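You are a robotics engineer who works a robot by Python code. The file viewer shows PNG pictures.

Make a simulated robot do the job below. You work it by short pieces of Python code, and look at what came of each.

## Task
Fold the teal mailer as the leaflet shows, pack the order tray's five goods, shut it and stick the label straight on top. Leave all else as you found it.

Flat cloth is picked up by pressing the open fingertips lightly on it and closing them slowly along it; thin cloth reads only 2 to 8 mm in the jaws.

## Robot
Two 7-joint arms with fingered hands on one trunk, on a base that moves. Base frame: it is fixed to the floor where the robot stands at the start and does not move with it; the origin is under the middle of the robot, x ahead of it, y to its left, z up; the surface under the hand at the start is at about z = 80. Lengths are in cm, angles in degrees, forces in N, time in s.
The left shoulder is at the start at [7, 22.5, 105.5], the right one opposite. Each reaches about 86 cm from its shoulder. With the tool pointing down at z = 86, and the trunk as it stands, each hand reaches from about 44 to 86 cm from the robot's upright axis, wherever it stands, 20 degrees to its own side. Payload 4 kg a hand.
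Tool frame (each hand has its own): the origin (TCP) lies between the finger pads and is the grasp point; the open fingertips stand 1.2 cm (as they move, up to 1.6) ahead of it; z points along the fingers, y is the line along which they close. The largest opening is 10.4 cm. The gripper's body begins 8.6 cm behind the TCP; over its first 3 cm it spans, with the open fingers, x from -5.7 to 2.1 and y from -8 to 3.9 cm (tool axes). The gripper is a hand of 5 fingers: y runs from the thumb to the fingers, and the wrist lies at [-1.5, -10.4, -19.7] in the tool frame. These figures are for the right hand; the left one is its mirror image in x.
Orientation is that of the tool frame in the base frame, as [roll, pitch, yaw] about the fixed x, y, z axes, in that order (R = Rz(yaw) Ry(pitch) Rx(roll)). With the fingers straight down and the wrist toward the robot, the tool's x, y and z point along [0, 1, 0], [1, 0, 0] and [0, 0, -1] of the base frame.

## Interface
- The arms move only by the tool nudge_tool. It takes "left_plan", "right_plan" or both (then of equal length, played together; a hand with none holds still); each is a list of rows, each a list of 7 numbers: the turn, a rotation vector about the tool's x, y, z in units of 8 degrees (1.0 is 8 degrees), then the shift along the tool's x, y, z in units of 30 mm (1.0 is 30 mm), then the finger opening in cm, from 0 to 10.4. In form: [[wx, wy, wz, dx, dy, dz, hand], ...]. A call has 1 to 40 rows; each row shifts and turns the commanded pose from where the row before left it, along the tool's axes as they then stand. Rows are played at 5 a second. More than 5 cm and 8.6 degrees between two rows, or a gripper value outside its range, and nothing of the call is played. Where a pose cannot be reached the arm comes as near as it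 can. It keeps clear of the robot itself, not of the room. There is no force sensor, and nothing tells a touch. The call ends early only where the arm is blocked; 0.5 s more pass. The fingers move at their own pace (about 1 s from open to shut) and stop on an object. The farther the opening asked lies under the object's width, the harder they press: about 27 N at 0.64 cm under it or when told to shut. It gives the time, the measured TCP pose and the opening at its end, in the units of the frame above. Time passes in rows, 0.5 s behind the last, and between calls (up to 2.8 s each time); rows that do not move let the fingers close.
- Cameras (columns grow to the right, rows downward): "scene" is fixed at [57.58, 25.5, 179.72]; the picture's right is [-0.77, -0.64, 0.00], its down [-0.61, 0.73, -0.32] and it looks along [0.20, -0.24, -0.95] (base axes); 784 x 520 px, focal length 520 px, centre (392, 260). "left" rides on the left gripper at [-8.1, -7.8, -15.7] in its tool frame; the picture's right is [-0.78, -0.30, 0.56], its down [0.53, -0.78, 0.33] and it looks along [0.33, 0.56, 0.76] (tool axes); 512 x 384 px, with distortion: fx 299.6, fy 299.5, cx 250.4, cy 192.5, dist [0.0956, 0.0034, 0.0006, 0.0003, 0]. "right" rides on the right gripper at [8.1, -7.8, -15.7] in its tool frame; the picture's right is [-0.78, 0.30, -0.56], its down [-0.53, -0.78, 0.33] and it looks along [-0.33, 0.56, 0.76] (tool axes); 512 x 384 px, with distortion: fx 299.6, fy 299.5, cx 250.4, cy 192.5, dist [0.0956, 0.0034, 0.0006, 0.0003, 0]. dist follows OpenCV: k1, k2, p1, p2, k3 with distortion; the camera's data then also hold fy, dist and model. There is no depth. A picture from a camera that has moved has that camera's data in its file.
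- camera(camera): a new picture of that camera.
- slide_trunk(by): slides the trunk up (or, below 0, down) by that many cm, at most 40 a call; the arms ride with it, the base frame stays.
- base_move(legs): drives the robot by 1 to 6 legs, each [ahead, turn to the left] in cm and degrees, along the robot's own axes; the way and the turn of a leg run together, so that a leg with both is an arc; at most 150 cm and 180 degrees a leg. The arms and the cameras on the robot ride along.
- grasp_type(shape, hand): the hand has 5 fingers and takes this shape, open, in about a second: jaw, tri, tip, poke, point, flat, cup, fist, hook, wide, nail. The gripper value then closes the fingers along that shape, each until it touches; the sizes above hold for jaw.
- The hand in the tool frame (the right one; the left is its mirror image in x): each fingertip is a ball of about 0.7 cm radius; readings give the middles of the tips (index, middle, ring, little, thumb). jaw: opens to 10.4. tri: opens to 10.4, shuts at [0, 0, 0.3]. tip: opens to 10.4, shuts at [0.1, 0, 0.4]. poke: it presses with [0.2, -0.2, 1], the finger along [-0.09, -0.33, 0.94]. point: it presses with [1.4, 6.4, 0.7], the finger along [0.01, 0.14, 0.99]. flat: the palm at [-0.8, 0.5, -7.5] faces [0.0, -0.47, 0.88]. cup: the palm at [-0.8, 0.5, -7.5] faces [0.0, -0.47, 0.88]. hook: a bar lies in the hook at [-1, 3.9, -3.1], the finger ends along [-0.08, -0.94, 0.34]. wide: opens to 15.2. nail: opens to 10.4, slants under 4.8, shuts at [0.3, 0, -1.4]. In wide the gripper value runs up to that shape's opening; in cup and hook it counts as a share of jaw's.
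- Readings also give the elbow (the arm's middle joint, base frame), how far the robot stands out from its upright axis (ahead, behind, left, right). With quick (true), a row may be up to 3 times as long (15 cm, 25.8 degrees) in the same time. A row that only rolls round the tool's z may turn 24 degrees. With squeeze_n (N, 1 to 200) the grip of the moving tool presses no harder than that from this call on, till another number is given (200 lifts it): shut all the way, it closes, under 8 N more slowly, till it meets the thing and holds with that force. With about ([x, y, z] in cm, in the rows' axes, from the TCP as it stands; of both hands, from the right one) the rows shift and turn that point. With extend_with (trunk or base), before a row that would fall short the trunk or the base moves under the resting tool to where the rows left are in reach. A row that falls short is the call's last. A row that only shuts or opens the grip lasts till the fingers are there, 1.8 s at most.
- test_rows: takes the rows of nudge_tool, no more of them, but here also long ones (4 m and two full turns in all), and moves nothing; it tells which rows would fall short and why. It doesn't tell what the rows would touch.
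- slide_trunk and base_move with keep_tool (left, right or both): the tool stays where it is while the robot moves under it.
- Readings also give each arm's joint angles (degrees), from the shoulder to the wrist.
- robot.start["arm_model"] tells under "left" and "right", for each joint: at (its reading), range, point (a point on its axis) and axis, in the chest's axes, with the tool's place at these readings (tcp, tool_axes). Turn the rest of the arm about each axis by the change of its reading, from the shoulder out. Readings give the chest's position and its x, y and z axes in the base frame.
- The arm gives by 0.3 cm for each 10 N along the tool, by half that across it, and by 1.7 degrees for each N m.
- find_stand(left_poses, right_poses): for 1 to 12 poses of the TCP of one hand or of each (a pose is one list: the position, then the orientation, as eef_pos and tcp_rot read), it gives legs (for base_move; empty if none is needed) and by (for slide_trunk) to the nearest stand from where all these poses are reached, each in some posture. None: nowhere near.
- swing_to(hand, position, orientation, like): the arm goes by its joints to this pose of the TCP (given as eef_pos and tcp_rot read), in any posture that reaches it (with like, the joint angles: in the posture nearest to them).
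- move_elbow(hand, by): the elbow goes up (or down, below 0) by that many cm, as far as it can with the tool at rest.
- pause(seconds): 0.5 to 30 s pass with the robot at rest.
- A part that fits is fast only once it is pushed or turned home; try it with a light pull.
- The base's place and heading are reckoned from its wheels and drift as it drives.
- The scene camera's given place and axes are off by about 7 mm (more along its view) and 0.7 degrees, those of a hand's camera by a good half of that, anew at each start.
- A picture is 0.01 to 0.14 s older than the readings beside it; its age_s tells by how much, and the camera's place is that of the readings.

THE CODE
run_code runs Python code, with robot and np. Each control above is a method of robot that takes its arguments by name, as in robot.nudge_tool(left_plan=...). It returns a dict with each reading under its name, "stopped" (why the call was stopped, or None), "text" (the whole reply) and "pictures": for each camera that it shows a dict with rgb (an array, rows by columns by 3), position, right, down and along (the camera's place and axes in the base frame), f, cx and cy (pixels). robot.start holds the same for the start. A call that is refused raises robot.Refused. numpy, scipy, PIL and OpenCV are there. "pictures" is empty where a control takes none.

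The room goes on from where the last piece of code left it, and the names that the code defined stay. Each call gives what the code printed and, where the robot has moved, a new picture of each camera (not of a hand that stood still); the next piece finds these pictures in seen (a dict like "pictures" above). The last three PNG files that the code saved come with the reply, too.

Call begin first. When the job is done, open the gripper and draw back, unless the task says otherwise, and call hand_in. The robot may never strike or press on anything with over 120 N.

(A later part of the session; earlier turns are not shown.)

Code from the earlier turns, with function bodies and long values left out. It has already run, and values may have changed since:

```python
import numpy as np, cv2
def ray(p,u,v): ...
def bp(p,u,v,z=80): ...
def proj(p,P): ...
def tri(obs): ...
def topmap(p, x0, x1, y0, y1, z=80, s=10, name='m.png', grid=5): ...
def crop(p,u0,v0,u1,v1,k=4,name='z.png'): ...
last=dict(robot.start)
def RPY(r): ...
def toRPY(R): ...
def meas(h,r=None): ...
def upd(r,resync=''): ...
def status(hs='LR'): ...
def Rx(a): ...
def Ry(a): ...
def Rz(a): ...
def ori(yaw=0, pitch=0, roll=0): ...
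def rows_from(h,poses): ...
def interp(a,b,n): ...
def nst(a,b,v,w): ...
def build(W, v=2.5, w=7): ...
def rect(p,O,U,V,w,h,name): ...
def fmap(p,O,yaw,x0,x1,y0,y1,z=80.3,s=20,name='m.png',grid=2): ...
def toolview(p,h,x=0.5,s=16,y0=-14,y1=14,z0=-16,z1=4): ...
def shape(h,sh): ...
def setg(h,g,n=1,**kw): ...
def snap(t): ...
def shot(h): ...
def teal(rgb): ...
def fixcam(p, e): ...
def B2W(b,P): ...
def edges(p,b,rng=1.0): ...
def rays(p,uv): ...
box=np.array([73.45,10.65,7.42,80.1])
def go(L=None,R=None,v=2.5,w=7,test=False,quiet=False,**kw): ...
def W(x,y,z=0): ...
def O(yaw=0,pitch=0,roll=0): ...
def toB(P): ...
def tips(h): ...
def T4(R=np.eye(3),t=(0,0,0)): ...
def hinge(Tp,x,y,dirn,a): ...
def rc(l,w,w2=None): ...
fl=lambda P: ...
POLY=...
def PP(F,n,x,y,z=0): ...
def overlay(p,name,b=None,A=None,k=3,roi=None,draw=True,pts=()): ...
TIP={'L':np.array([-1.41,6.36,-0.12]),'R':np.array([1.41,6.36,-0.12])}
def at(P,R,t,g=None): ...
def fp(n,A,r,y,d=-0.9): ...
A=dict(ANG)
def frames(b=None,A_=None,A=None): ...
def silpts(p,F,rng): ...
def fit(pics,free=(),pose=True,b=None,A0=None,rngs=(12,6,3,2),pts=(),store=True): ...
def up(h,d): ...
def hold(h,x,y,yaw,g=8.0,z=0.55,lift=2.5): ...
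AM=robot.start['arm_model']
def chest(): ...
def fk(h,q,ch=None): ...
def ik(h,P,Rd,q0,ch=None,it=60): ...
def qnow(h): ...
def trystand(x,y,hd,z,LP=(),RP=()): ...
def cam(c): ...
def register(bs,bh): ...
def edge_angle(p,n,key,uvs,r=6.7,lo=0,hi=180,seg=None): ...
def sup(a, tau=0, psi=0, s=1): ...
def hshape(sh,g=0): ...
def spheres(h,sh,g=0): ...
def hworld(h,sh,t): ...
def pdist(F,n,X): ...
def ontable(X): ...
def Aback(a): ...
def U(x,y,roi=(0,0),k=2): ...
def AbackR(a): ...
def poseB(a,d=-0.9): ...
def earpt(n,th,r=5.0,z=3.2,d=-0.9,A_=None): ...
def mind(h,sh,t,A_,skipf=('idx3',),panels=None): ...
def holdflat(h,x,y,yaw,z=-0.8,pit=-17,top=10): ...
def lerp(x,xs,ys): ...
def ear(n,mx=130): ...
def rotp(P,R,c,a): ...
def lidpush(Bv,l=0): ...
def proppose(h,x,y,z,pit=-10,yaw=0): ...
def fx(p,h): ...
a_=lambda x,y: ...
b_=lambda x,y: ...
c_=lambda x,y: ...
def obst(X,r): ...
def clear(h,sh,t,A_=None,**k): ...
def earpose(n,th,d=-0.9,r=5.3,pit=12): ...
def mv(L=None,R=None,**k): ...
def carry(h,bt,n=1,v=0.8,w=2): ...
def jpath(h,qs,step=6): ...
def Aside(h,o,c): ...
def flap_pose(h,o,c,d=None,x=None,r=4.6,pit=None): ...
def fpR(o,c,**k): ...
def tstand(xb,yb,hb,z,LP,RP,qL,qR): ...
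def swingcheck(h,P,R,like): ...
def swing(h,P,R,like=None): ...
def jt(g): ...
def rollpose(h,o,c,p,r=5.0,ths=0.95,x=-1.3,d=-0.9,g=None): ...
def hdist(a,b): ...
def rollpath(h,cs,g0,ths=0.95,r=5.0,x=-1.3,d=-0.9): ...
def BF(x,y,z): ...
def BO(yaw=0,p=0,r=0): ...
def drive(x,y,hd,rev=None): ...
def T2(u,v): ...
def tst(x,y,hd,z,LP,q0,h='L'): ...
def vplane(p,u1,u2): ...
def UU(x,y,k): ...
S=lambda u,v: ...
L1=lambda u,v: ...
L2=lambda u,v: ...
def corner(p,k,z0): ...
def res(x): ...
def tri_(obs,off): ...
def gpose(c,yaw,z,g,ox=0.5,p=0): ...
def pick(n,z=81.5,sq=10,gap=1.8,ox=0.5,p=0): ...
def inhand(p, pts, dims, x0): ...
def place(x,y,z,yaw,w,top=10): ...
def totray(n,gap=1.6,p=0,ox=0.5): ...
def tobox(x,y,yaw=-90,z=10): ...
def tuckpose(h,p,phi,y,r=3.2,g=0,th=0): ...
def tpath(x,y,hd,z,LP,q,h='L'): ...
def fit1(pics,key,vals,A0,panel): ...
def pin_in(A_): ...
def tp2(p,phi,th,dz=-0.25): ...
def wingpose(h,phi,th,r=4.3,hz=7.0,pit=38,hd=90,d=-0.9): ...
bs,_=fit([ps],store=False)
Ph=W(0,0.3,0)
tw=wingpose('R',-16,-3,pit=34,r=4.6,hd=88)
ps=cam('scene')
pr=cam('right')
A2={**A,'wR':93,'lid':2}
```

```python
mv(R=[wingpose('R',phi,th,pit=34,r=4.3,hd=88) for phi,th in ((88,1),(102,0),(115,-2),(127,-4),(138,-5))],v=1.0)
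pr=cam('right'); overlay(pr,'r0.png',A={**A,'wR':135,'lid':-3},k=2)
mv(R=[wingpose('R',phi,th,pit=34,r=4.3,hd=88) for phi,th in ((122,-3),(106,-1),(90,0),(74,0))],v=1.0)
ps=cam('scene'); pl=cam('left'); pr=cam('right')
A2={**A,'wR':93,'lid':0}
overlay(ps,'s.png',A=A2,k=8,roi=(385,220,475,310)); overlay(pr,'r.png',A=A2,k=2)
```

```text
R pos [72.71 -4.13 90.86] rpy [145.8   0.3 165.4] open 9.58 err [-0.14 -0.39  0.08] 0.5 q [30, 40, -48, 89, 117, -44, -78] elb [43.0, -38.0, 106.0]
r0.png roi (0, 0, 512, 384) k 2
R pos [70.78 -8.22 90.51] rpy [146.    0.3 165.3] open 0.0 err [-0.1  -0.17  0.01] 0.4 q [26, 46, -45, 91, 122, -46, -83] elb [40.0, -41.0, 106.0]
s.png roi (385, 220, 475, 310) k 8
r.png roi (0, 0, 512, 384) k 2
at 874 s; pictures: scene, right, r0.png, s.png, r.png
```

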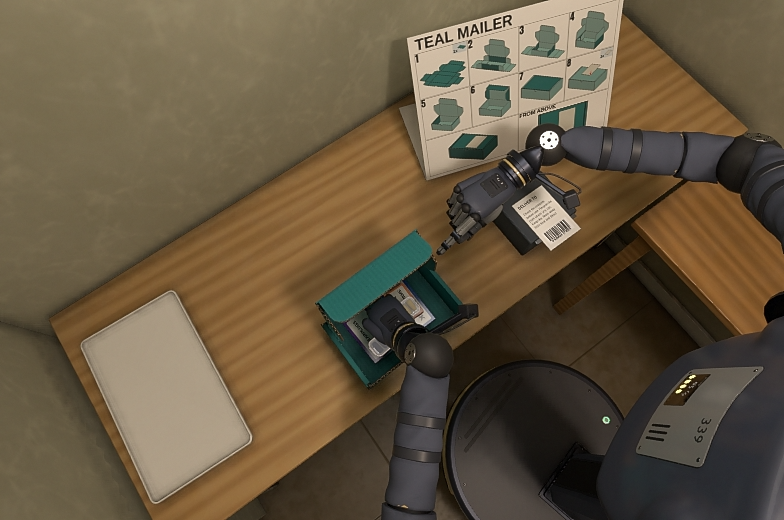

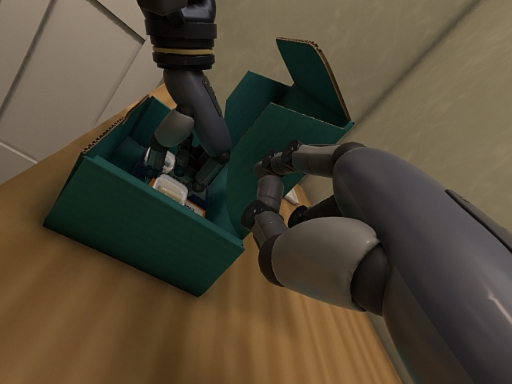

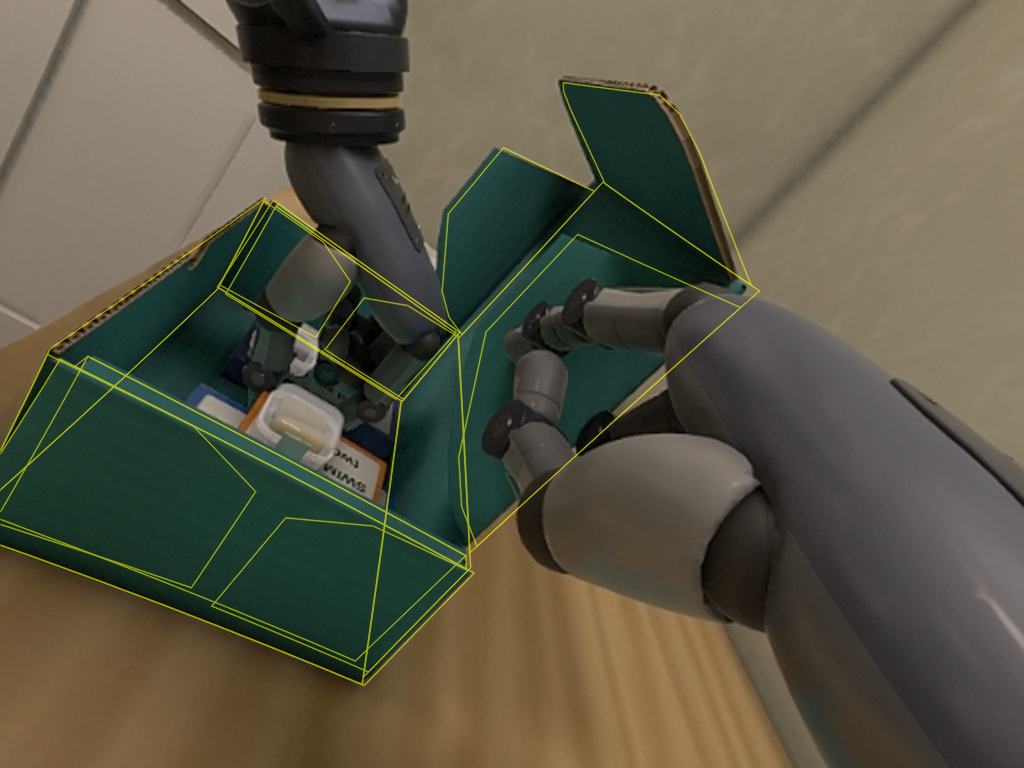

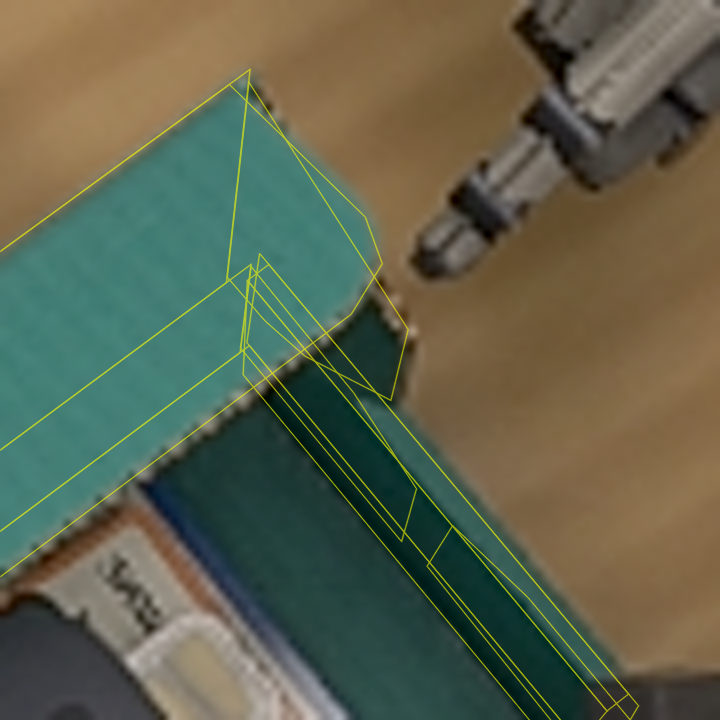

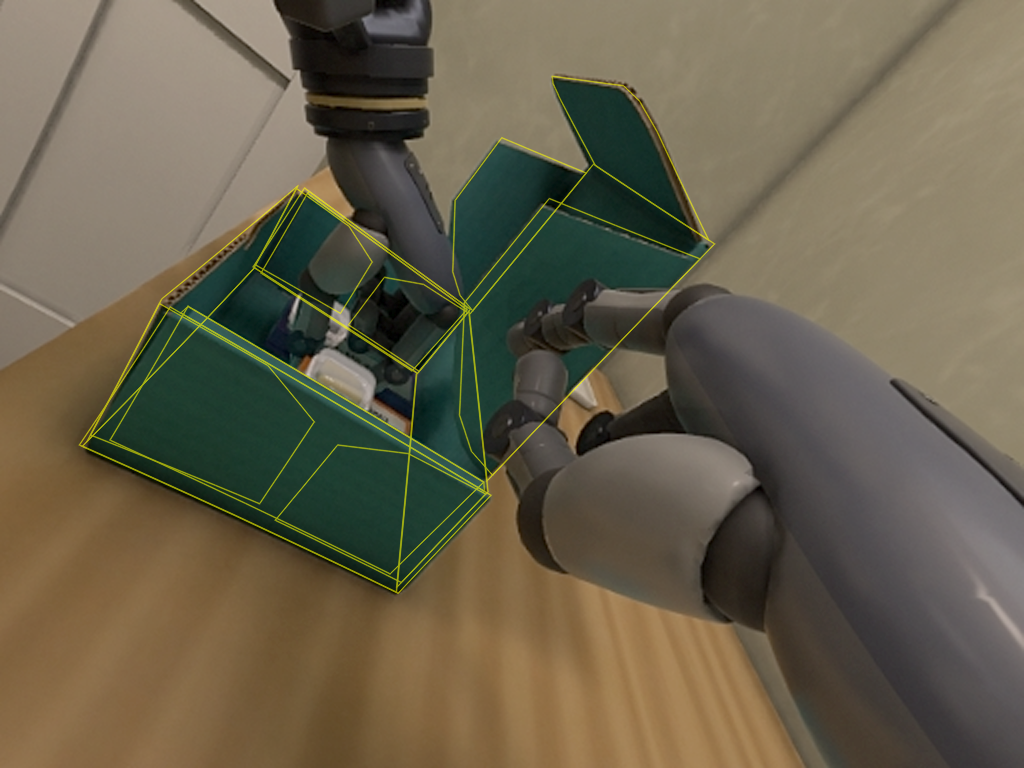

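```python
import inspect
A.update(wR=93,lid=0)
print(A, box)
```

```text
{'F': 86, 'B': 89.7, 'lid': 0, 'tuck': 73, 'eFL': 90, 'eFR': 90, 'eBL': 90, 'eBR': 90, 'wL': 94, 'wR': 93, 'oL': 90, 'oR': 90, 'rL': 90, 'rR': 90, 'iL': 90, 'iR': 90} [ 70.6    9.9  -12.9   80.25]
at 874 s; pictures: none, as the robot has not moved
```

```python
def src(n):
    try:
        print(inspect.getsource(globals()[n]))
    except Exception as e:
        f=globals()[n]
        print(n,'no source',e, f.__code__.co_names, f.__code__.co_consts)
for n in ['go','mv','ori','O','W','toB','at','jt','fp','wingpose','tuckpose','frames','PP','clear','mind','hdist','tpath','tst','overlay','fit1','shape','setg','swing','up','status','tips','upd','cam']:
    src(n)
```

```text
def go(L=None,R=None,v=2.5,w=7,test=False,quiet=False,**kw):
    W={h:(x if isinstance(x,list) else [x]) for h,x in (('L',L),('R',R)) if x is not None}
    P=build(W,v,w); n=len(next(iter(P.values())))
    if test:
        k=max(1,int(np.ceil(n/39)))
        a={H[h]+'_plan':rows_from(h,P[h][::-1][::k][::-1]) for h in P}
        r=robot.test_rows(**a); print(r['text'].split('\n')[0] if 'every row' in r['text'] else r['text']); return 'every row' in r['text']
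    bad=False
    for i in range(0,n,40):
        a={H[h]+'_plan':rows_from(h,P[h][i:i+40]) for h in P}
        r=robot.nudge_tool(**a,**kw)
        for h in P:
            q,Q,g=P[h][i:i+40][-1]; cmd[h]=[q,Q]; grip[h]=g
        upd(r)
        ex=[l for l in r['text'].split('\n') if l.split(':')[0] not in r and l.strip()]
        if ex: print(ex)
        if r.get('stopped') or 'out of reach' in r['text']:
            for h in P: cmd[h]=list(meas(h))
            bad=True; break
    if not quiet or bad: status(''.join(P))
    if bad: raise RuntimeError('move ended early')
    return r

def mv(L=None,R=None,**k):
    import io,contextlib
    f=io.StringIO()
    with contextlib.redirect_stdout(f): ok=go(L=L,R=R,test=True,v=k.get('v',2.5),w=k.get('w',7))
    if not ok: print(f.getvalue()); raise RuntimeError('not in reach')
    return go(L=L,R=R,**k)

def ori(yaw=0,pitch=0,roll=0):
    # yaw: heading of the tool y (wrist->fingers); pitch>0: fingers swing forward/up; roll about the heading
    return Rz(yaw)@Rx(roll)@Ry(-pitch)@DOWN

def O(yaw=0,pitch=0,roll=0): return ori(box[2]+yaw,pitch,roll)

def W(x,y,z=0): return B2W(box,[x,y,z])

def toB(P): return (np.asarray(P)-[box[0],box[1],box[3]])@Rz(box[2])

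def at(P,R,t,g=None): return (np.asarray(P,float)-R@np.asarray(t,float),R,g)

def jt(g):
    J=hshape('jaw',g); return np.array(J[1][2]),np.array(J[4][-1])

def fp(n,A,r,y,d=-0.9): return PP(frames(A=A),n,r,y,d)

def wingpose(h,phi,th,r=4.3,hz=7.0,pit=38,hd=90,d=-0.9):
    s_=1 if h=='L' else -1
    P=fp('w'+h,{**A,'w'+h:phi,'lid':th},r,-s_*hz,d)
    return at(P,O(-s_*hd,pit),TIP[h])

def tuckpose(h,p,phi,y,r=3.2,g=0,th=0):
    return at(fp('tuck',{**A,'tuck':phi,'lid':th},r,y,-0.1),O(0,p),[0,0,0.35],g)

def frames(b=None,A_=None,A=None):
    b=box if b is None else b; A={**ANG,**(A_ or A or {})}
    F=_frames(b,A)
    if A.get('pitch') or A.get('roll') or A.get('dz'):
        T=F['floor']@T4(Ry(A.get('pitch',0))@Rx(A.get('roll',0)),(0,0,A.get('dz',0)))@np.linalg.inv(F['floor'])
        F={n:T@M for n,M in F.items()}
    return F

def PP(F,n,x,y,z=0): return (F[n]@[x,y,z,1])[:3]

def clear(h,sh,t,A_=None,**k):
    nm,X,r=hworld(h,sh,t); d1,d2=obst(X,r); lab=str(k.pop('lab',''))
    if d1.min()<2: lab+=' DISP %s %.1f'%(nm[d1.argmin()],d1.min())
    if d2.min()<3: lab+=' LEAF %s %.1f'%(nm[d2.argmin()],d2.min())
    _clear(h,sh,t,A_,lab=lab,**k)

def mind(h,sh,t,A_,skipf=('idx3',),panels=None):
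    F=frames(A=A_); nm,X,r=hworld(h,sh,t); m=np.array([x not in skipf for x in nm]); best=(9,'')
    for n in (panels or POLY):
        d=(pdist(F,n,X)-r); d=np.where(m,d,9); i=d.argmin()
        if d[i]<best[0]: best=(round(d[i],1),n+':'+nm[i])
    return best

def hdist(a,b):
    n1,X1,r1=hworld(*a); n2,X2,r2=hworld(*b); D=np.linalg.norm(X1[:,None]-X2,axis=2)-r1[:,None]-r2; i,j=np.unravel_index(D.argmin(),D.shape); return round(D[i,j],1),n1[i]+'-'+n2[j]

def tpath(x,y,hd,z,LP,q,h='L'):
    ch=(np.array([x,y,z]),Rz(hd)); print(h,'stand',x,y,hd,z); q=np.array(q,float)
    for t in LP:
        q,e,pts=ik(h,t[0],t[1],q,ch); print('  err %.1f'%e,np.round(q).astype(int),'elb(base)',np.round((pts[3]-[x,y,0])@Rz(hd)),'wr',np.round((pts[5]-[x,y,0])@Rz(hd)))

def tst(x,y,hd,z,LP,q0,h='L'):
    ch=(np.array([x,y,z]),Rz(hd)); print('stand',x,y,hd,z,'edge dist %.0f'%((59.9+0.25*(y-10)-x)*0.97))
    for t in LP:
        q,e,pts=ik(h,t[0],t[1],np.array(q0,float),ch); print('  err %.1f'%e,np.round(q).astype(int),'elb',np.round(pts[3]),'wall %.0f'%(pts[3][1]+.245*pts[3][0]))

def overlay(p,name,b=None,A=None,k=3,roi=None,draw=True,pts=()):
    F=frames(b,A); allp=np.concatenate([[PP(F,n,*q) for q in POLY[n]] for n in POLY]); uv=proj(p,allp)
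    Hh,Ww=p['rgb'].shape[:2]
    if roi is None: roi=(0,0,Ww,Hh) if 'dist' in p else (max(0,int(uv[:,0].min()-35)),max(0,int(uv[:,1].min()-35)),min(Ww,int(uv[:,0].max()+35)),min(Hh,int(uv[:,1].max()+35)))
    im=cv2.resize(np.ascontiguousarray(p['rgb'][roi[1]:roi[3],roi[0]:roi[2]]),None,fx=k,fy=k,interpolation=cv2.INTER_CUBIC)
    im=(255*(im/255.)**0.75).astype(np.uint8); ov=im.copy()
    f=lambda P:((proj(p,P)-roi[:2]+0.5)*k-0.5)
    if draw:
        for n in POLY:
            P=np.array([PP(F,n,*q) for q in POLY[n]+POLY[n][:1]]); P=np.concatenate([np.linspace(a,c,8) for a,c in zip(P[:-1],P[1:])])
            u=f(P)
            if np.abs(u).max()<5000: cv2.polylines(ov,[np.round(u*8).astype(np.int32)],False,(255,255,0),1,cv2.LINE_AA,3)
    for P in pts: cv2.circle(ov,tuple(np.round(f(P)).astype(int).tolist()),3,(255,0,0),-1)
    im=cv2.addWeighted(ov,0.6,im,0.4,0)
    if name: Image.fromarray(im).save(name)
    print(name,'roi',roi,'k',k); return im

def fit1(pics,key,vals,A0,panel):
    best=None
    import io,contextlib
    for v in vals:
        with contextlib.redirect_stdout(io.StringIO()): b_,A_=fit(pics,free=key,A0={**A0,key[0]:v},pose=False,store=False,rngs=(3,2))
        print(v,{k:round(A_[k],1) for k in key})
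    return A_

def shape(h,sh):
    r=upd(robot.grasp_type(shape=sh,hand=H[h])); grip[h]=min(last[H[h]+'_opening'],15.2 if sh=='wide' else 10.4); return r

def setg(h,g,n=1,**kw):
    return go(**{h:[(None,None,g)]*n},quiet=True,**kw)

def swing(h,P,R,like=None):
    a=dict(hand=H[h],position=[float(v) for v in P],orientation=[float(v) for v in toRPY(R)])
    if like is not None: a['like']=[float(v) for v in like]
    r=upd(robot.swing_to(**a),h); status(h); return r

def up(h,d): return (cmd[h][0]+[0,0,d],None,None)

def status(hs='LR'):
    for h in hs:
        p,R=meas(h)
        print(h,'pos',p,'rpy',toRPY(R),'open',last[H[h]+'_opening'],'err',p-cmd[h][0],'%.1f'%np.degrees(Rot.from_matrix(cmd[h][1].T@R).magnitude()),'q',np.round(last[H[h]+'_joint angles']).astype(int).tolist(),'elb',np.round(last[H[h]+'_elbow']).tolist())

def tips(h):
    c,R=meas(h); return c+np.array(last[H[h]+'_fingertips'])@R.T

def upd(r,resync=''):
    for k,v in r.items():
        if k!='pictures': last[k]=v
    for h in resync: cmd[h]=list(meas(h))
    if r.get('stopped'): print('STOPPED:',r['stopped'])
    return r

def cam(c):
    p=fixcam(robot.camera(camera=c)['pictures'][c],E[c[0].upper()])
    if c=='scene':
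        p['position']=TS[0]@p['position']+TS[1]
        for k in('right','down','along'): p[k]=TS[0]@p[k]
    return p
at 874 s; pictures: none, as the robot has not moved
```

```python
ps=cam('scene'); pl=cam('left'); pr=cam('right')
overlay(ps,'s.png',A=A,k=4)
overlay(pl,'l.png',A=A,k=2)
overlay(pr,'r.png',A=A,k=2)
status()
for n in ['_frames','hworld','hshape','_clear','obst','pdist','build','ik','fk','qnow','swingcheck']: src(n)
print(POLY); print(TIP)
```

```text
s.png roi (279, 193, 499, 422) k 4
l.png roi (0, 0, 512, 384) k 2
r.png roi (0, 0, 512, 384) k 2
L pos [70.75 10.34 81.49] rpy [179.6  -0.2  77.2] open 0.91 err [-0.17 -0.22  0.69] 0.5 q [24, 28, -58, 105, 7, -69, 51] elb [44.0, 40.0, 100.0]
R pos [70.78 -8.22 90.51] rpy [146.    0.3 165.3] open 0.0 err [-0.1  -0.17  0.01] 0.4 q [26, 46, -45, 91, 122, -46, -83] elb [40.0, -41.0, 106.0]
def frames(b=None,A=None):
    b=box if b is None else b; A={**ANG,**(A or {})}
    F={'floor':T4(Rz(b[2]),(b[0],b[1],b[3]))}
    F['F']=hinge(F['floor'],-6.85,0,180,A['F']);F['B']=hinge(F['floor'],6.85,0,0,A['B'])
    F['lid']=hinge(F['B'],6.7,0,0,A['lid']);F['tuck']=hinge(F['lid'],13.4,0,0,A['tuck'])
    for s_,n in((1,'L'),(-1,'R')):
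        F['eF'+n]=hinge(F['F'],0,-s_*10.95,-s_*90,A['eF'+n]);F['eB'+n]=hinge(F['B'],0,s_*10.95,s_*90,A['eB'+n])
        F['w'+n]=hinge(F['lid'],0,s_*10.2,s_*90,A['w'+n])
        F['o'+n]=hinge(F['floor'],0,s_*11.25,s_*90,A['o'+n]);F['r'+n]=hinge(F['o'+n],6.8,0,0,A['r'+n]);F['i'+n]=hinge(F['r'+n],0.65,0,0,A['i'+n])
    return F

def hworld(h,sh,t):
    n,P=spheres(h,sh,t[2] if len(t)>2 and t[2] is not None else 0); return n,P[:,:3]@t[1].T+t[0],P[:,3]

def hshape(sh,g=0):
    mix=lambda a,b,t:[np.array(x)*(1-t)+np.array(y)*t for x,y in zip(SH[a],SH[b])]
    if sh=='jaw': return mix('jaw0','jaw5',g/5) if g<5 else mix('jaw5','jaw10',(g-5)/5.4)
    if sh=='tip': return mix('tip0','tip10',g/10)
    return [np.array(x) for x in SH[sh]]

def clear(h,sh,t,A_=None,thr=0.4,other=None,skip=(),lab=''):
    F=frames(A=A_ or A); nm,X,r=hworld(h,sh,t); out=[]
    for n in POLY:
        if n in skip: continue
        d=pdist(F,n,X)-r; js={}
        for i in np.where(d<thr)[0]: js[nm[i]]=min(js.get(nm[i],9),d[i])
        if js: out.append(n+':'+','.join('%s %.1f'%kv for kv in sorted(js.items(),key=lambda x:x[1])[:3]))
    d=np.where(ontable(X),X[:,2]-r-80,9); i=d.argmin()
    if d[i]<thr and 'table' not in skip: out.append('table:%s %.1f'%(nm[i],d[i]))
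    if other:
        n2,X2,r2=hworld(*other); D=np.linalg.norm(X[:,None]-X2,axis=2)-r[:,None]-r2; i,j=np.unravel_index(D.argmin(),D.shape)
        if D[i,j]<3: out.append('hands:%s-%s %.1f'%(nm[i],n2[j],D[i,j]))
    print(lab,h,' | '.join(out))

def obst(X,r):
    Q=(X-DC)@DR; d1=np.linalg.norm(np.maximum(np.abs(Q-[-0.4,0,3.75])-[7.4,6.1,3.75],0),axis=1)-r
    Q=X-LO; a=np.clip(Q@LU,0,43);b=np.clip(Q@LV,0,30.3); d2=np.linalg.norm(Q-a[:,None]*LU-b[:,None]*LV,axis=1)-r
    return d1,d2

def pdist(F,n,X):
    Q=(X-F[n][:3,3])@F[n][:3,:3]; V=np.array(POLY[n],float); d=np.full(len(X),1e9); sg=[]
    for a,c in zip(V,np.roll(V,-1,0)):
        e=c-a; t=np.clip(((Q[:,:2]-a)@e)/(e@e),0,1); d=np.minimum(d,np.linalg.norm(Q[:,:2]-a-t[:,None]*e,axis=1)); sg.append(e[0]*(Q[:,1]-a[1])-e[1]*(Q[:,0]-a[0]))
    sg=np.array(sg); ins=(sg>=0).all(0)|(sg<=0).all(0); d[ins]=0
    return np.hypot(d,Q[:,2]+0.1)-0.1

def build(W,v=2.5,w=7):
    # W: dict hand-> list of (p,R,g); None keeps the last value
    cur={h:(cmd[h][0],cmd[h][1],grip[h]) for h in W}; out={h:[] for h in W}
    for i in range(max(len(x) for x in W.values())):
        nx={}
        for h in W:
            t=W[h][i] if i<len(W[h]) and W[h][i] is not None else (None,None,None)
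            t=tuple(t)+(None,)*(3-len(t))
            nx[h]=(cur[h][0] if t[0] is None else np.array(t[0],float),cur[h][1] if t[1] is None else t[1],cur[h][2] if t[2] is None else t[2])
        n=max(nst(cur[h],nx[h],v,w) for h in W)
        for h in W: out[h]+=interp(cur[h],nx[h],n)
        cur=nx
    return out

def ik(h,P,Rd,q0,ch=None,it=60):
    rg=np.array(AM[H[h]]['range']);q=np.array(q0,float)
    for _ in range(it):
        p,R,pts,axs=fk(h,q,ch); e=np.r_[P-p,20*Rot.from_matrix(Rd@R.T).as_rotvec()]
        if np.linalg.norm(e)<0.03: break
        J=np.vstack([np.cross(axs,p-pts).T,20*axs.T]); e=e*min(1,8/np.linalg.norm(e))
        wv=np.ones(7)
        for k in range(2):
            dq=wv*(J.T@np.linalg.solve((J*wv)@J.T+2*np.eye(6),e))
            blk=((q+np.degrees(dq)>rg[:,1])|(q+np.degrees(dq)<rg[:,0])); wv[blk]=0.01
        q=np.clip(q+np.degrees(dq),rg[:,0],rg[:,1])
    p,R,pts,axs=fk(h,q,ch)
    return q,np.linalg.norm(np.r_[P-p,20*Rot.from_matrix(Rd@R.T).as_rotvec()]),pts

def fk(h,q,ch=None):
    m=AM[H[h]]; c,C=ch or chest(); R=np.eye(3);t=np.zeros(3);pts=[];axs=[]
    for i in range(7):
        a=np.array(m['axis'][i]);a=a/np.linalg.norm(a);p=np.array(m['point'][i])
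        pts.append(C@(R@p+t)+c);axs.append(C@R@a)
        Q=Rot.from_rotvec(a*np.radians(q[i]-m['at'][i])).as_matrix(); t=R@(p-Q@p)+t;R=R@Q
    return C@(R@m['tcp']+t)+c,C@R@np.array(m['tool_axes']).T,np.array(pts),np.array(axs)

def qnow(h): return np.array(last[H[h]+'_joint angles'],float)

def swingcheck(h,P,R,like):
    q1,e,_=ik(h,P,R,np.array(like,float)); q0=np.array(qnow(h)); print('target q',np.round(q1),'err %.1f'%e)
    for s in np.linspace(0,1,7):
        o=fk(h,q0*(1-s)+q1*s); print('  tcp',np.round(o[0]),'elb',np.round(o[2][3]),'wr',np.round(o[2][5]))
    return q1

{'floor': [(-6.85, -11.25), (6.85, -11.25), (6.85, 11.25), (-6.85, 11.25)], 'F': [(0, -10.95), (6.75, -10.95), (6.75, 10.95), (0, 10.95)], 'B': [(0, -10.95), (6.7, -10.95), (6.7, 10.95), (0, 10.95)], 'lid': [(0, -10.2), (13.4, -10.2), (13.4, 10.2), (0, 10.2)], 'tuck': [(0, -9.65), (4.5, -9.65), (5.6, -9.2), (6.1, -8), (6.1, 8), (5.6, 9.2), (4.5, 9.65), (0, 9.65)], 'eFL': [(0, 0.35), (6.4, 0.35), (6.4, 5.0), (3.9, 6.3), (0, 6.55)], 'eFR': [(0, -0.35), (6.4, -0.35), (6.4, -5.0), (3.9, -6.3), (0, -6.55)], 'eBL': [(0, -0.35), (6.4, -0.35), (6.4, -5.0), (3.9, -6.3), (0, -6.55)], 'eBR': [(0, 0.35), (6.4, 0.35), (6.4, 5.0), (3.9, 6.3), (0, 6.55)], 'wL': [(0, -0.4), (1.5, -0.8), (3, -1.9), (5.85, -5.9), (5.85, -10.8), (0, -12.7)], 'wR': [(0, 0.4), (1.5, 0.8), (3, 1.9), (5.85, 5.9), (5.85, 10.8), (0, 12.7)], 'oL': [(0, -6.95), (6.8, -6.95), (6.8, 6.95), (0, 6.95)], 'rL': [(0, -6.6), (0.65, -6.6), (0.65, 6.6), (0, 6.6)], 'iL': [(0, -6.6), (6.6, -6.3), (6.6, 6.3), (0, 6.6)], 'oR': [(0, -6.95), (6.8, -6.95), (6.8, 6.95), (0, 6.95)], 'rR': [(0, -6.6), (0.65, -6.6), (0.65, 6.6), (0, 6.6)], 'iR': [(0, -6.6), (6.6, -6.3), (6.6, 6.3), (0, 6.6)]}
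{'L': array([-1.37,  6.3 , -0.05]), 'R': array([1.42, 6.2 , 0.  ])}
at 874 s; pictures: s.png, l.png, r.png
```

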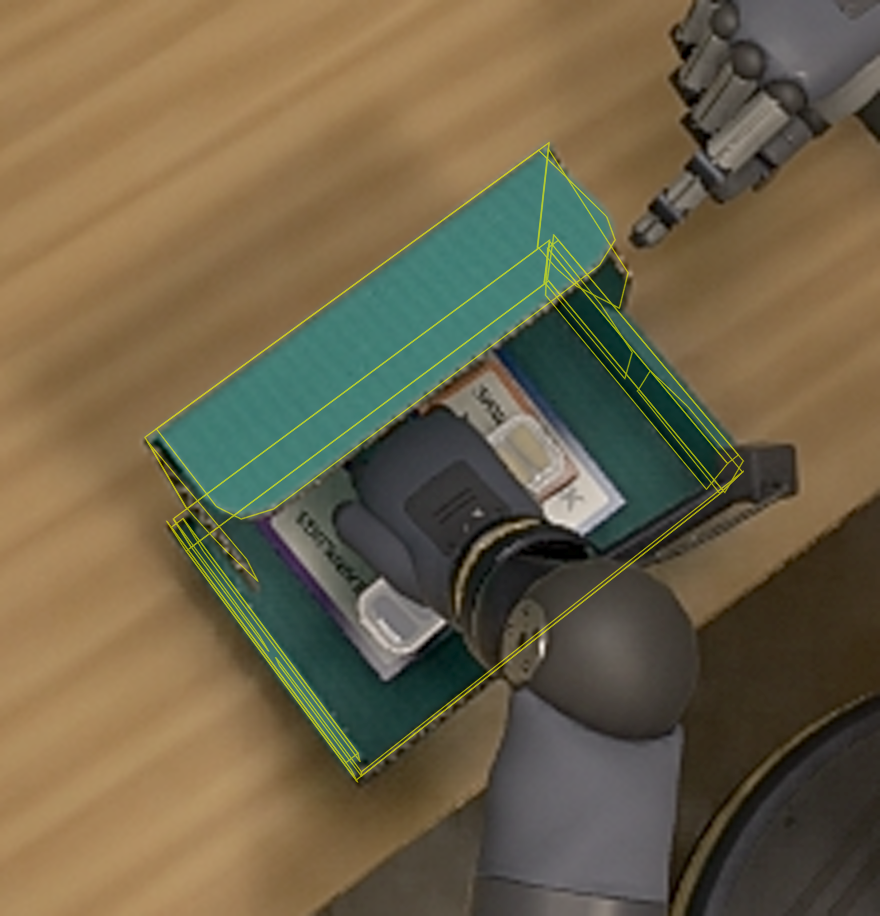

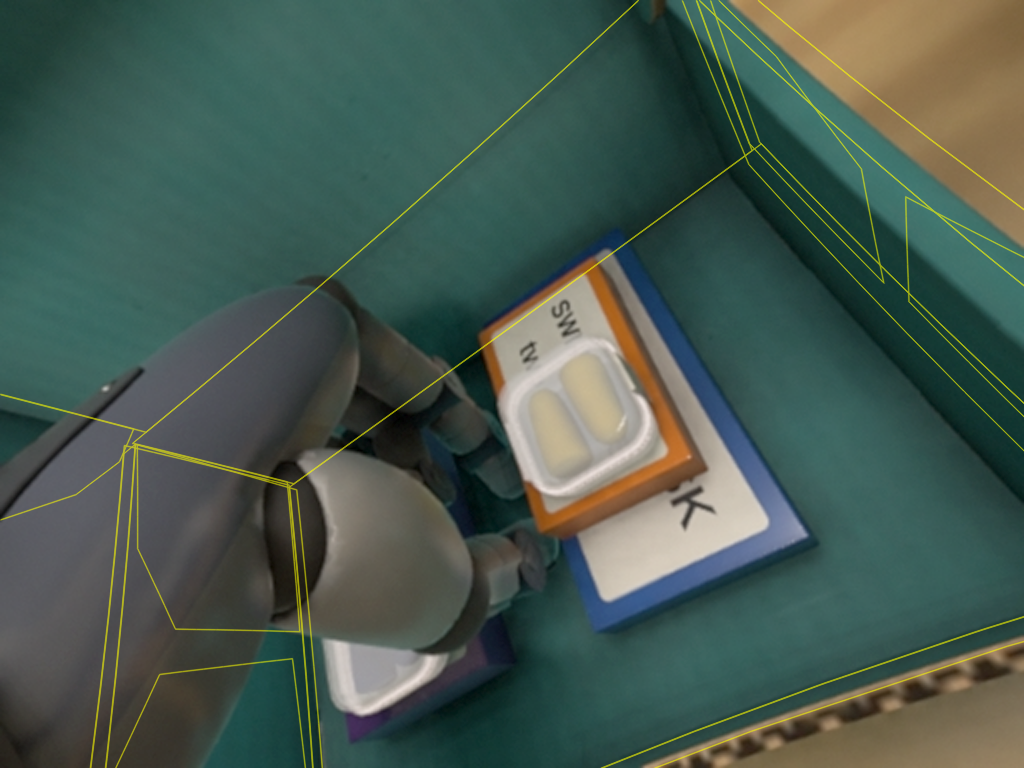

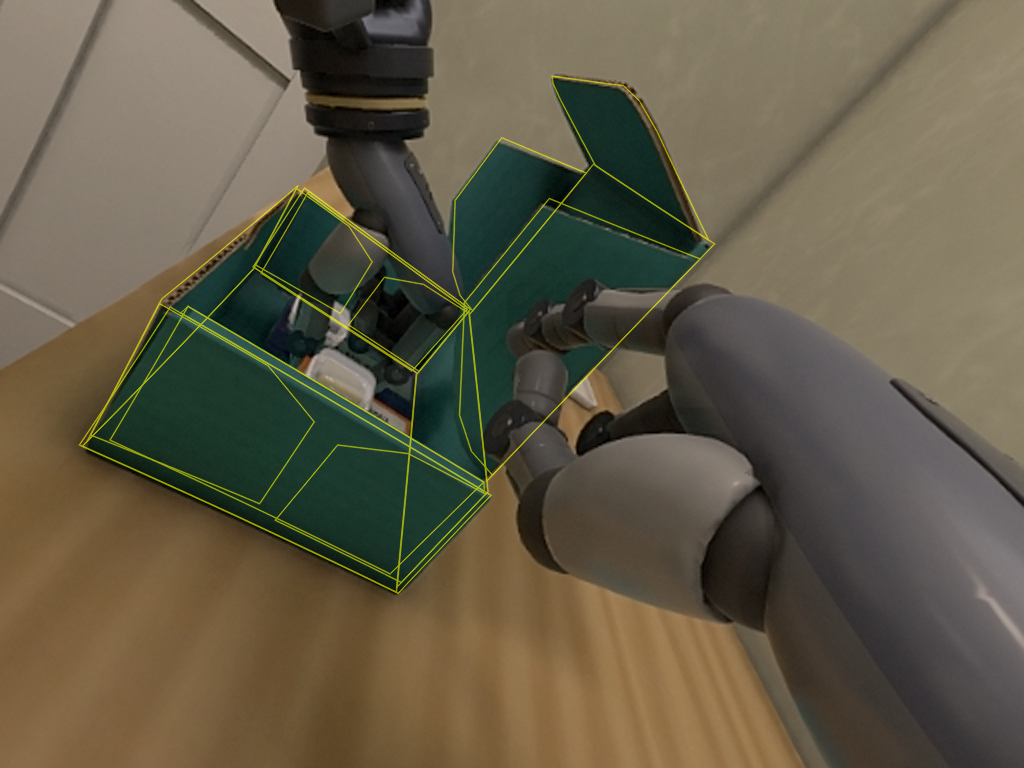

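```python
def ridge(z,x=4.0,y=-11.15,pit=34,hd=90): return at(W(x,y,z),O(hd,pit),TIP['R'])
for pit in (15,25,34,45):
    t=ridge(7.45,pit=pit)
    print(pit,np.round(toB(t[0]),1))
    for th in (0,40,80):
        clear('R','point',t,{**A,'lid':th},thr=0.8,lab='lid %d'%th)
    q,e,pts=ik('R',t[0],t[1],qnow('R')); print('   ik',np.round(q),e.round(2),np.round(pts[3]))
def lidpose(th,p,y=0,r=11.3,g=10.4,d=-0.9):
    return at(fp('lid',{**A,'lid':th},r,y,d),O(0,p),jt(g)[0],g)
q=qnow('L')
for th,p in ((0,0),(20,5),(40,15),(60,25),(80,30)):
    t=lidpose(th,p); print(th,p,np.round(toB(t[0]),1))
    clear('L','jaw',t,{**A,'lid':th},thr=0.8,other=('R','point',ridge(7.45)))
    q,e,pts=ik('L',t[0],t[1],q); print('   ik',np.round(q),e.round(2),np.round(pts[3]))
print(jt(10.4),jt(5),jt(3))
```

```text
15 [  5.4 -17.1   5.8]
lid 0 R eBR:idx3 0.4 | wR:idx3 0.3,idx2 0.6 | oR:idx3 0.0 | rR:idx3 -0.1 | iR:idx3 0.1
lid 40 R lid:idx2 0.7,idx3 0.7 | eBR:idx3 0.4 | wR:idx3 0.0,idx2 0.4 | oR:idx3 0.0 | rR:idx3 -0.1 | iR:idx3 0.1
lid 80 R lid:idx3 0.1 | eBR:idx3 0.4 | wR:idx3 0.0 | oR:idx3 0.0 | rR:idx3 -0.1 | iR:idx3 0.1
   ik [ 40.  44. -62.  88. 102. -45. -63.] 0.0 [ 45. -40. 109.]
25 [  5.4 -16.8   4.8]
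lid 0 R eBR:idx3 0.4 | wR:idx3 0.4 | oR:idx3 0.1 | rR:idx3 -0.1 | iR:idx3 0.2
lid 40 R eBR:idx3 0.4 | wR:idx3 0.0,idx2 0.7 | oR:idx3 0.1 | rR:idx3 -0.1 | iR:idx3 0.2
lid 80 R lid:idx3 0.1 | eBR:idx3 0.4 | wR:idx3 0.0 | oR:idx3 0.1 | rR:idx3 -0.1 | iR:idx3 0.2
   ik [ 32.  41. -53.  83. 113. -47. -80.] 0.01 [ 43. -39. 106.]
34 [  5.4 -16.3   4. ]
lid 0 DISP flange 1.7 R eBR:idx3 0.4 | wR:idx3 0.4 | oR:idx3 0.1 | rR:idx3 -0.1 | iR:idx3 0.2
lid 40 DISP flange 1.7 R eBR:idx3 0.4 | wR:idx3 0.1 | oR:idx3 0.1 | rR:idx3 -0.1 | iR:idx3 0.2
lid 80 DISP flange 1.7 R lid:idx3 0.1 | eBR:idx3 0.4 | wR:idx3 0.1 | oR:idx3 0.1 | rR:idx3 -0.1 | iR:idx3 0.2
   ik [ 26.  37. -46.  76. 123. -52. -93.] 0.02 [ 41. -37. 104.]
45 [  5.4 -15.5   3.1]
lid 0 DISP flange -2.0 R eBR:idx3 0.4 | wR:idx3 0.4 | oR:idx3 0.1 | rR:idx3 -0.1 | iR:idx3 0.2
lid 40 DISP flange -2.0 R eBR:idx3 0.4 | wR:idx3 0.1 | oR:idx3 0.1 | rR:idx3 -0.1 | iR:idx3 0.2
lid 80 DISP flange -2.0 R lid:idx3 0.2 | eBR:idx3 0.4 | wR:idx3 0.1 | oR:idx3 0.1 | rR:idx3 -0.1 | iR:idx3 0.2
   ik [  23.   31.  -40.   65.  132.  -60. -108.] 0.0 [ 41. -34. 101.]
0 0 [ 1.9  1.1 18.4]
 L lid:idx2 -0.6,idx3 -0.5,lit3 -0.2 | tuck:idx2 -0.6,idx3 -0.1,lit3 -0.1
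   ik [ 39.  27. -49. 119.  23. -94.  47.] 0.0 [ 51.  40. 105.]
20 5 [-2.   1.1 17.5]
 L lid:idx2 -0.1,idx3 -0.1,mid3 -0.0 | tuck:idx2 -0.0,idx3 0.1,lit3 0.5
   ik [ 33.  31. -51. 129.  16. -92.  51.] 0.01 [ 48.  42. 104.]
40 15 [-5.4  1.1 14.8]
 L lid:idx3 -0.0,mid3 -0.0,idx2 0.2 | tuck:idx2 0.4,idx3 0.4
   ik [ 21.  38. -57. 135.  -4. -81.  57.] 0.0 [ 42.  45. 103.]
60 25 [-7.9  1.1 11. ]
 L lid:idx3 -0.0,mid3 0.0,ring3 0.3 | tuck:idx2 0.7,idx3 0.7
   ik [  9.  42. -62. 133. -28. -68.  68.] 0.0 [ 36.  47. 102.]
80 30 [-9.4  1.1  7. ]
 L lid:mid3 -0.0,idx3 0.0,ring3 0.3
   ik [  2.  42. -63. 127. -45. -60.  78.] 0.02 [ 33.  48. 102.]
(array([-1.1,  5.9,  0.4]), array([ 0.  , -5.9 ,  0.25])) (array([-1. ,  3.2,  0.4]), array([ 0.  , -3.2 ,  0.22])) (array([-1.04,  2.16,  0.42]), array([ 0.  , -2.22,  0.25]))
at 874 s; pictures: none, as the robot has not moved
```

```python
print(AM['left']['range']); print(chest())
for g in (10.4,7,5,3):
    J=hshape('jaw',g); print(g); 
    for j in J: print('   ',np.round(j,1).tolist())
print([k for k in last])
print(last['text'])
```

```text
[[-66.0, 170.0], [-23.0, 147.0], [-147.0, 147.0], [2.0, 144.0], [-164.0, 164.0], [-115.0, 115.0], [-172.0, 172.0]]
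(array([ 22.56,   4.73, 127.48]), array([[ 1.  ,  0.04, -0.  ],
       [-0.04,  1.  ,  0.  ],
       [ 0.  ,  0.  ,  1.  ]]))
10.4
    [[0.8, 4.7, -3.6], [0.7, 5.5, -1.2], [0.6, 5.8, 0.3]]
    [[-1.1, 6.3, -4.2], [-1.1, 6.5, -1.2], [-1.1, 5.9, 0.4]]
    [[-2.9, 5.5, -4.0], [-2.9, 6.0, -1.6], [-2.8, 6.0, 0.0]]
    [[-4.5, 4.7, -5.3], [-4.4, 5.5, -3.4], [-4.4, 5.7, -1.9]]
    [[0.6, -2.5, -9.8], [0.5, -3.9, -5.1], [0.2, -5.1, -2.1], [0.0, -5.9, 0.2]]
7
    [[0.8, 4.4, -3.6], [0.7, 4.5, -1.2], [0.6, 4.2, 0.4]]
    [[-1.0, 5.7, -3.8], [-1.0, 5.2, -0.9], [-1.0, 4.2, 0.4]]
    [[-2.8, 4.9, -3.8], [-2.8, 4.8, -1.4], [-2.8, 4.3, 0.1]]
    [[-4.5, 4.0, -4.9], [-4.3, 4.4, -2.9], [-4.3, 4.3, -1.4]]
    [[0.6, -2.5, -9.8], [0.5, -4.0, -5.1], [0.2, -4.5, -1.9], [0.0, -4.2, 0.2]]
5
    [[0.8, 4.3, -3.6], [0.7, 3.9, -1.2], [0.6, 3.2, 0.4]]
    [[-1.0, 5.3, -3.5], [-1.0, 4.5, -0.8], [-1.0, 3.2, 0.4]]
    [[-2.8, 4.6, -3.7], [-2.7, 4.1, -1.3], [-2.7, 3.3, 0.1]]
    [[-4.5, 3.6, -4.6], [-4.3, 3.7, -2.6], [-4.2, 3.5, -1.2]]
    [[0.6, -2.5, -9.8], [0.5, -4.1, -5.1], [0.2, -4.1, -1.8], [0.0, -3.2, 0.2]]
3
    [[0.8, 3.3, -3.6], [0.7, 2.7, -1.2], [0.6, 2.2, 0.4]]
    [[-1.0, 4.5, -3.3], [-1.0, 3.4, -0.7], [-1.0, 2.2, 0.4]]
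    [[-2.8, 3.7, -3.6], [-2.7, 3.0, -1.3], [-2.7, 2.2, 0.1]]
    [[-4.5, 2.8, -4.6], [-4.3, 2.6, -2.6], [-4.2, 2.3, -1.2]]
    [[0.6, -2.5, -9.8], [0.5, -3.5, -5.0], [0.2, -3.0, -1.8], [0.0, -2.2, 0.3]]
['stopped', 'text', 'clock', 'left_eef_pos', 'left_tcp_rot', 'left_opening', 'left_shape', 'left_fingertips', 'left_joint angles', 'left_elbow', 'right_eef_pos', 'right_tcp_rot', 'right_opening', 'right_shape', 'right_fingertips', 'right_joint angles', 'right_elbow', 'trunk travel left (down, up)', 'robot x, y, heading', 'stands out', 'chest position', 'chest axes', 'pictures', 'arm_model', "right joints allow a turn about the tool's z of", "left joints allow a turn about the tool's z of", 'right hand out of reach, approached as far as the arm can', 'left hand out of reach, approached as far as the arm can']
clock: 874.1
left_eef_pos: [70.75, 10.34, 81.49]
left_tcp_rot: [179.6, -0.2, 77.2]
left_opening: 0.91
left_shape: tip
left_fingertips: [[-0.11, 1.19, 0.39], [0.82, -0.2, -4.7], [2.5, -0.79, -5.45], [3.63, -0.83, -6.13], [-0.01, -1.2, 0.29]]
left_joint angles: [24.3, 27.8, -57.8, 104.9, 6.8, -69.3, 51.3]
left_elbow: [44.03, 40.26, 100.45]
right_eef_pos: [70.78, -8.22, 90.51]
right_tcp_rot: [146.0, 0.3, 165.3]
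right_opening: 0.0
right_shape: point
right_fingertips: [[1.49, 6.28, -0.05], [-0.92, -0.75, -5.67], [-2.4, -1.02, -6.25], [-3.69, -0.97, -6.66], [1.84, 3.08, -2.72]]
right_joint angles: [26.0, 45.8, -45.3, 91.2, 121.8, -46.2, -82.8]
right_elbow: [39.8, -40.87, 106.28]
right joints allow a turn about the tool's z of: [30.0, -130.0]
trunk travel left (down, up): [-77.0, 17.0]
robot x, y, heading: [22.64, 4.6, -2.1]
stands out: [54.0, 27.0, 43.8, 53.2]
chest position: [22.56, 4.73, 127.48]
chest axes: [[0.9993, -0.037, 0.0009], [0.037, 0.9993, 0.0001], [-0.0009, 0.0, 1.0]]
at 874 s; pictures: none, as the robot has not moved
```

```python
def lidpose(th,p,y=0,r=11.6,g=8.0,d=-0.9):
    return at(fp('lid',{**A,'lid':th},r,y,d),O(0,p),jt(g)[0],g)
for g in (7,8,9):
  for p in (-15,-8,0,8):
    t=lidpose(0,p,g=g); 
    print(g,p,mind('L','jaw',t,A,skipf=('idx3','mid3','ring3')), mind('L','jaw',t,A,skipf=(),panels=['lid']),mind('L','jaw',t,A,skipf=(),panels=['tuck']))
c,C=chest()
for dz in (0,8,14):
    print('dz',dz)
    LP=[lidpose(th,p) for th,p in ((0,-5),(20,0),(40,10),(60,20),(80,30))]+[lidpose(68,45,g=4),lidpose(90,50,g=4)]
    tpath(c[0],c[1],-2.1,c[2]+dz,LP,qnow('L'),'L')
    tpath(c[0],c[1],-2.1,c[2]+dz,[ridge(7,pit=28),at(W(7.8,0,4),O(100,35),TIP['R'])],qnow('R'),'R')
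```

```text
7 -15 (np.float64(0.3), 'tuck:th2') (np.float64(-0.0), 'lid:idx3') (np.float64(0.3), 'tuck:th2')
7 -8 (np.float64(0.4), 'lid:lit3') (np.float64(-0.0), 'lid:idx3') (np.float64(0.4), 'tuck:lit3')
7 0 (np.float64(0.1), 'lid:lit3') (np.float64(-0.0), 'lid:idx3') (np.float64(0.2), 'tuck:lit3')
7 8 (np.float64(-0.1), 'lid:lit3') (np.float64(-0.1), 'lid:lit3') (np.float64(-0.1), 'tuck:lit3')
8 -15 (np.float64(0.4), 'lid:idx2') (np.float64(-0.0), 'lid:idx3') (np.float64(0.5), 'tuck:idx2')
8 -8 (np.float64(0.2), 'lid:idx2') (np.float64(-0.0), 'lid:idx3') (np.float64(0.3), 'tuck:idx2')
8 0 (np.float64(-0.0), 'lid:idx2') (np.float64(-0.0), 'lid:idx3') (np.float64(0.1), 'tuck:idx2')
8 8 (np.float64(-0.2), 'tuck:idx2') (np.float64(-0.2), 'lid:idx2') (np.float64(-0.2), 'tuck:idx2')
9 -15 (np.float64(0.2), 'lid:idx2') (np.float64(-0.0), 'lid:idx3') (np.float64(0.3), 'tuck:idx2')
9 -8 (np.float64(0.0), 'lid:idx2') (np.float64(-0.1), 'lid:idx3') (np.float64(0.1), 'tuck:idx2')
9 0 (np.float64(-0.2), 'lid:idx2') (np.float64(-0.2), 'lid:idx2') (np.float64(-0.1), 'tuck:idx2')
9 8 (np.float64(-0.4), 'tuck:idx2') (np.float64(-0.4), 'lid:idx2') (np.float64(-0.4), 'tuck:idx2')
dz 0
L stand 22.56 4.73 -2.1 127.48
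  err 0.0 [ 43  24 -48 113  29 -97  45] elb(base) [ 29.  35. 106.] wr [ 43.  10. 120.]
  err 0.0 [ 37  29 -50 124  23 -96  49] elb(base) [ 26.  37. 105.] wr [ 37.  12. 118.]
  err 0.0 [ 26  35 -55 134   6 -87  55] elb(base) [ 20.  40. 103.] wr [ 30.  13. 114.]
  err 0.0 [ 14  41 -61 135 -17 -74  63] elb(base) [ 14.  43. 102.] wr [ 25.  14. 107.]
  err 0.0 [  3  42 -63 127 -43 -61  77] elb(base) [  9.  43. 102.] wr [ 21.  15. 100.]
  err 0.0 [  1  40 -62 122 -64 -55  89] elb(base) [  9.  42. 101.] wr [22. 14. 97.]
  err 0.0 [ -2  37 -62 111 -82 -54 105] elb(base) [  7.  41. 100.] wr [20. 15. 91.]
R stand 22.56 4.73 -2.1 127.48
  err 0.0 [ 30  39 -50  80 117 -48 -85] elb(base) [ 21. -42. 105.] wr [ 48. -29.  97.]
  err 0.0 [  45    8  -50   30  122  -68 -110] elb(base) [ 31. -26. 105.] wr [ 58. -20.  91.]
dz 8
L stand 22.56 4.73 -2.1 135.48000000000002
  err 0.0 [ 37  26 -52 108  23 -85  45] elb(base) [ 26.  35. 112.] wr [ 43.  10. 120.]
  err 0.0 [ 30  31 -54 118  15 -83  50] elb(base) [ 23.  38. 111.] wr [ 37.  12. 118.]
  err 0.0 [ 19  36 -58 124  -4 -73  58] elb(base) [ 17.  41. 110.] wr [ 30.  13. 114.]
  err 0.0 [  7  39 -61 122 -27 -61  69] elb(base) [ 11.  42. 109.] wr [ 25.  14. 107.]
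  err 0.0 [ -3  37 -60 112 -54 -50  86] elb(base) [  7.  41. 108.] wr [ 21.  15. 100.]
  err 0.0 [ -4  34 -57 106 -79 -47 103] elb(base) [  6.  39. 107.] wr [22. 14. 97.]
  err 0.0 [ -5  30 -60  92 -97 -51 121] elb(base) [  6.  38. 106.] wr [20. 15. 91.]
R stand 22.56 4.73 -2.1 135.48000000000002
  err 0.0 [  27   31  -49   63  119  -52 -100] elb(base) [ 21. -38. 110.] wr [ 48. -29.  97.]
  err 2.7 [  44    3  -49   16  123  -65 -123] elb(base) [ 31. -23. 112.] wr [ 55. -19.  93.]
dz 14
L stand 22.56 4.73 -2.1 141.48000000000002
  err 0.0 [ 33  25 -55 102  18 -76  46] elb(base) [ 24.  35. 116.] wr [ 43.  10. 120.]
  err 0.0 [ 25  30 -57 111  10 -74  51] elb(base) [ 21.  38. 115.] wr [ 37.  12. 118.]
  err 0.0 [ 14  35 -59 115 -10 -64  60] elb(base) [ 15.  40. 114.] wr [ 30.  13. 114.]
  err 0.0 [  3  35 -59 111 -34 -52  73] elb(base) [  9.  40. 114.] wr [ 25.  14. 107.]
  err 0.0 [ -6  31 -56  99 -65 -42  95] elb(base) [  5.  38. 112.] wr [ 21.  15. 100.]
  err 0.0 [ -6  28 -54  92 -92 -44 117] elb(base) [  5.  36. 112.] wr [22. 14. 97.]
  err 0.0 [  -3   24  -59   76 -107  -52  135] elb(base) [  6.  34. 111.] wr [20. 15. 91.]
R stand 22.56 4.73 -2.1 141.48000000000002
  err 0.0 [  28   22  -47   43  122  -57 -114] elb(base) [ 23. -33. 115.] wr [ 48. -29.  97.]
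  err 5.5 [  44    0  -77    8  154  -59 -133] elb(base) [ 30. -21. 118.] wr [ 52. -19.  96.]
at 874 s; pictures: none, as the robot has not moved
```

```python
print(np.round(toB(tips('R')[0]),1))
mv(R=[ridge(10.5,y=-12.2,pit=30),ridge(8.2,y=-11.2,pit=28)],v=1.5)
print(np.round(toB(tips('R')[0]),2))
ps=cam('scene'); pr=cam('right')
overlay(ps,'s.png',A=A,k=5,pts=[tips('R')[0]])
overlay(pr,'r.png',A=A,k=2,pts=[tips('R')[0]])
```

```text
[  2.9 -12.4  13.8]
R pos [72.11 -7.45 85.64] rpy [151.7   0.1 167.2] open 0.0 err [-0.05  0.11  0.1 ] 0.3 q [30, 40, -49, 82, 116, -49, -84] elb [42.0, -39.0, 105.0]
[  3.84 -11.07   8.41]
s.png roi (279, 193, 499, 422) k 5
r.png roi (0, 0, 512, 384) k 2
at 876 s; pictures: scene, right, s.png, r.png
```

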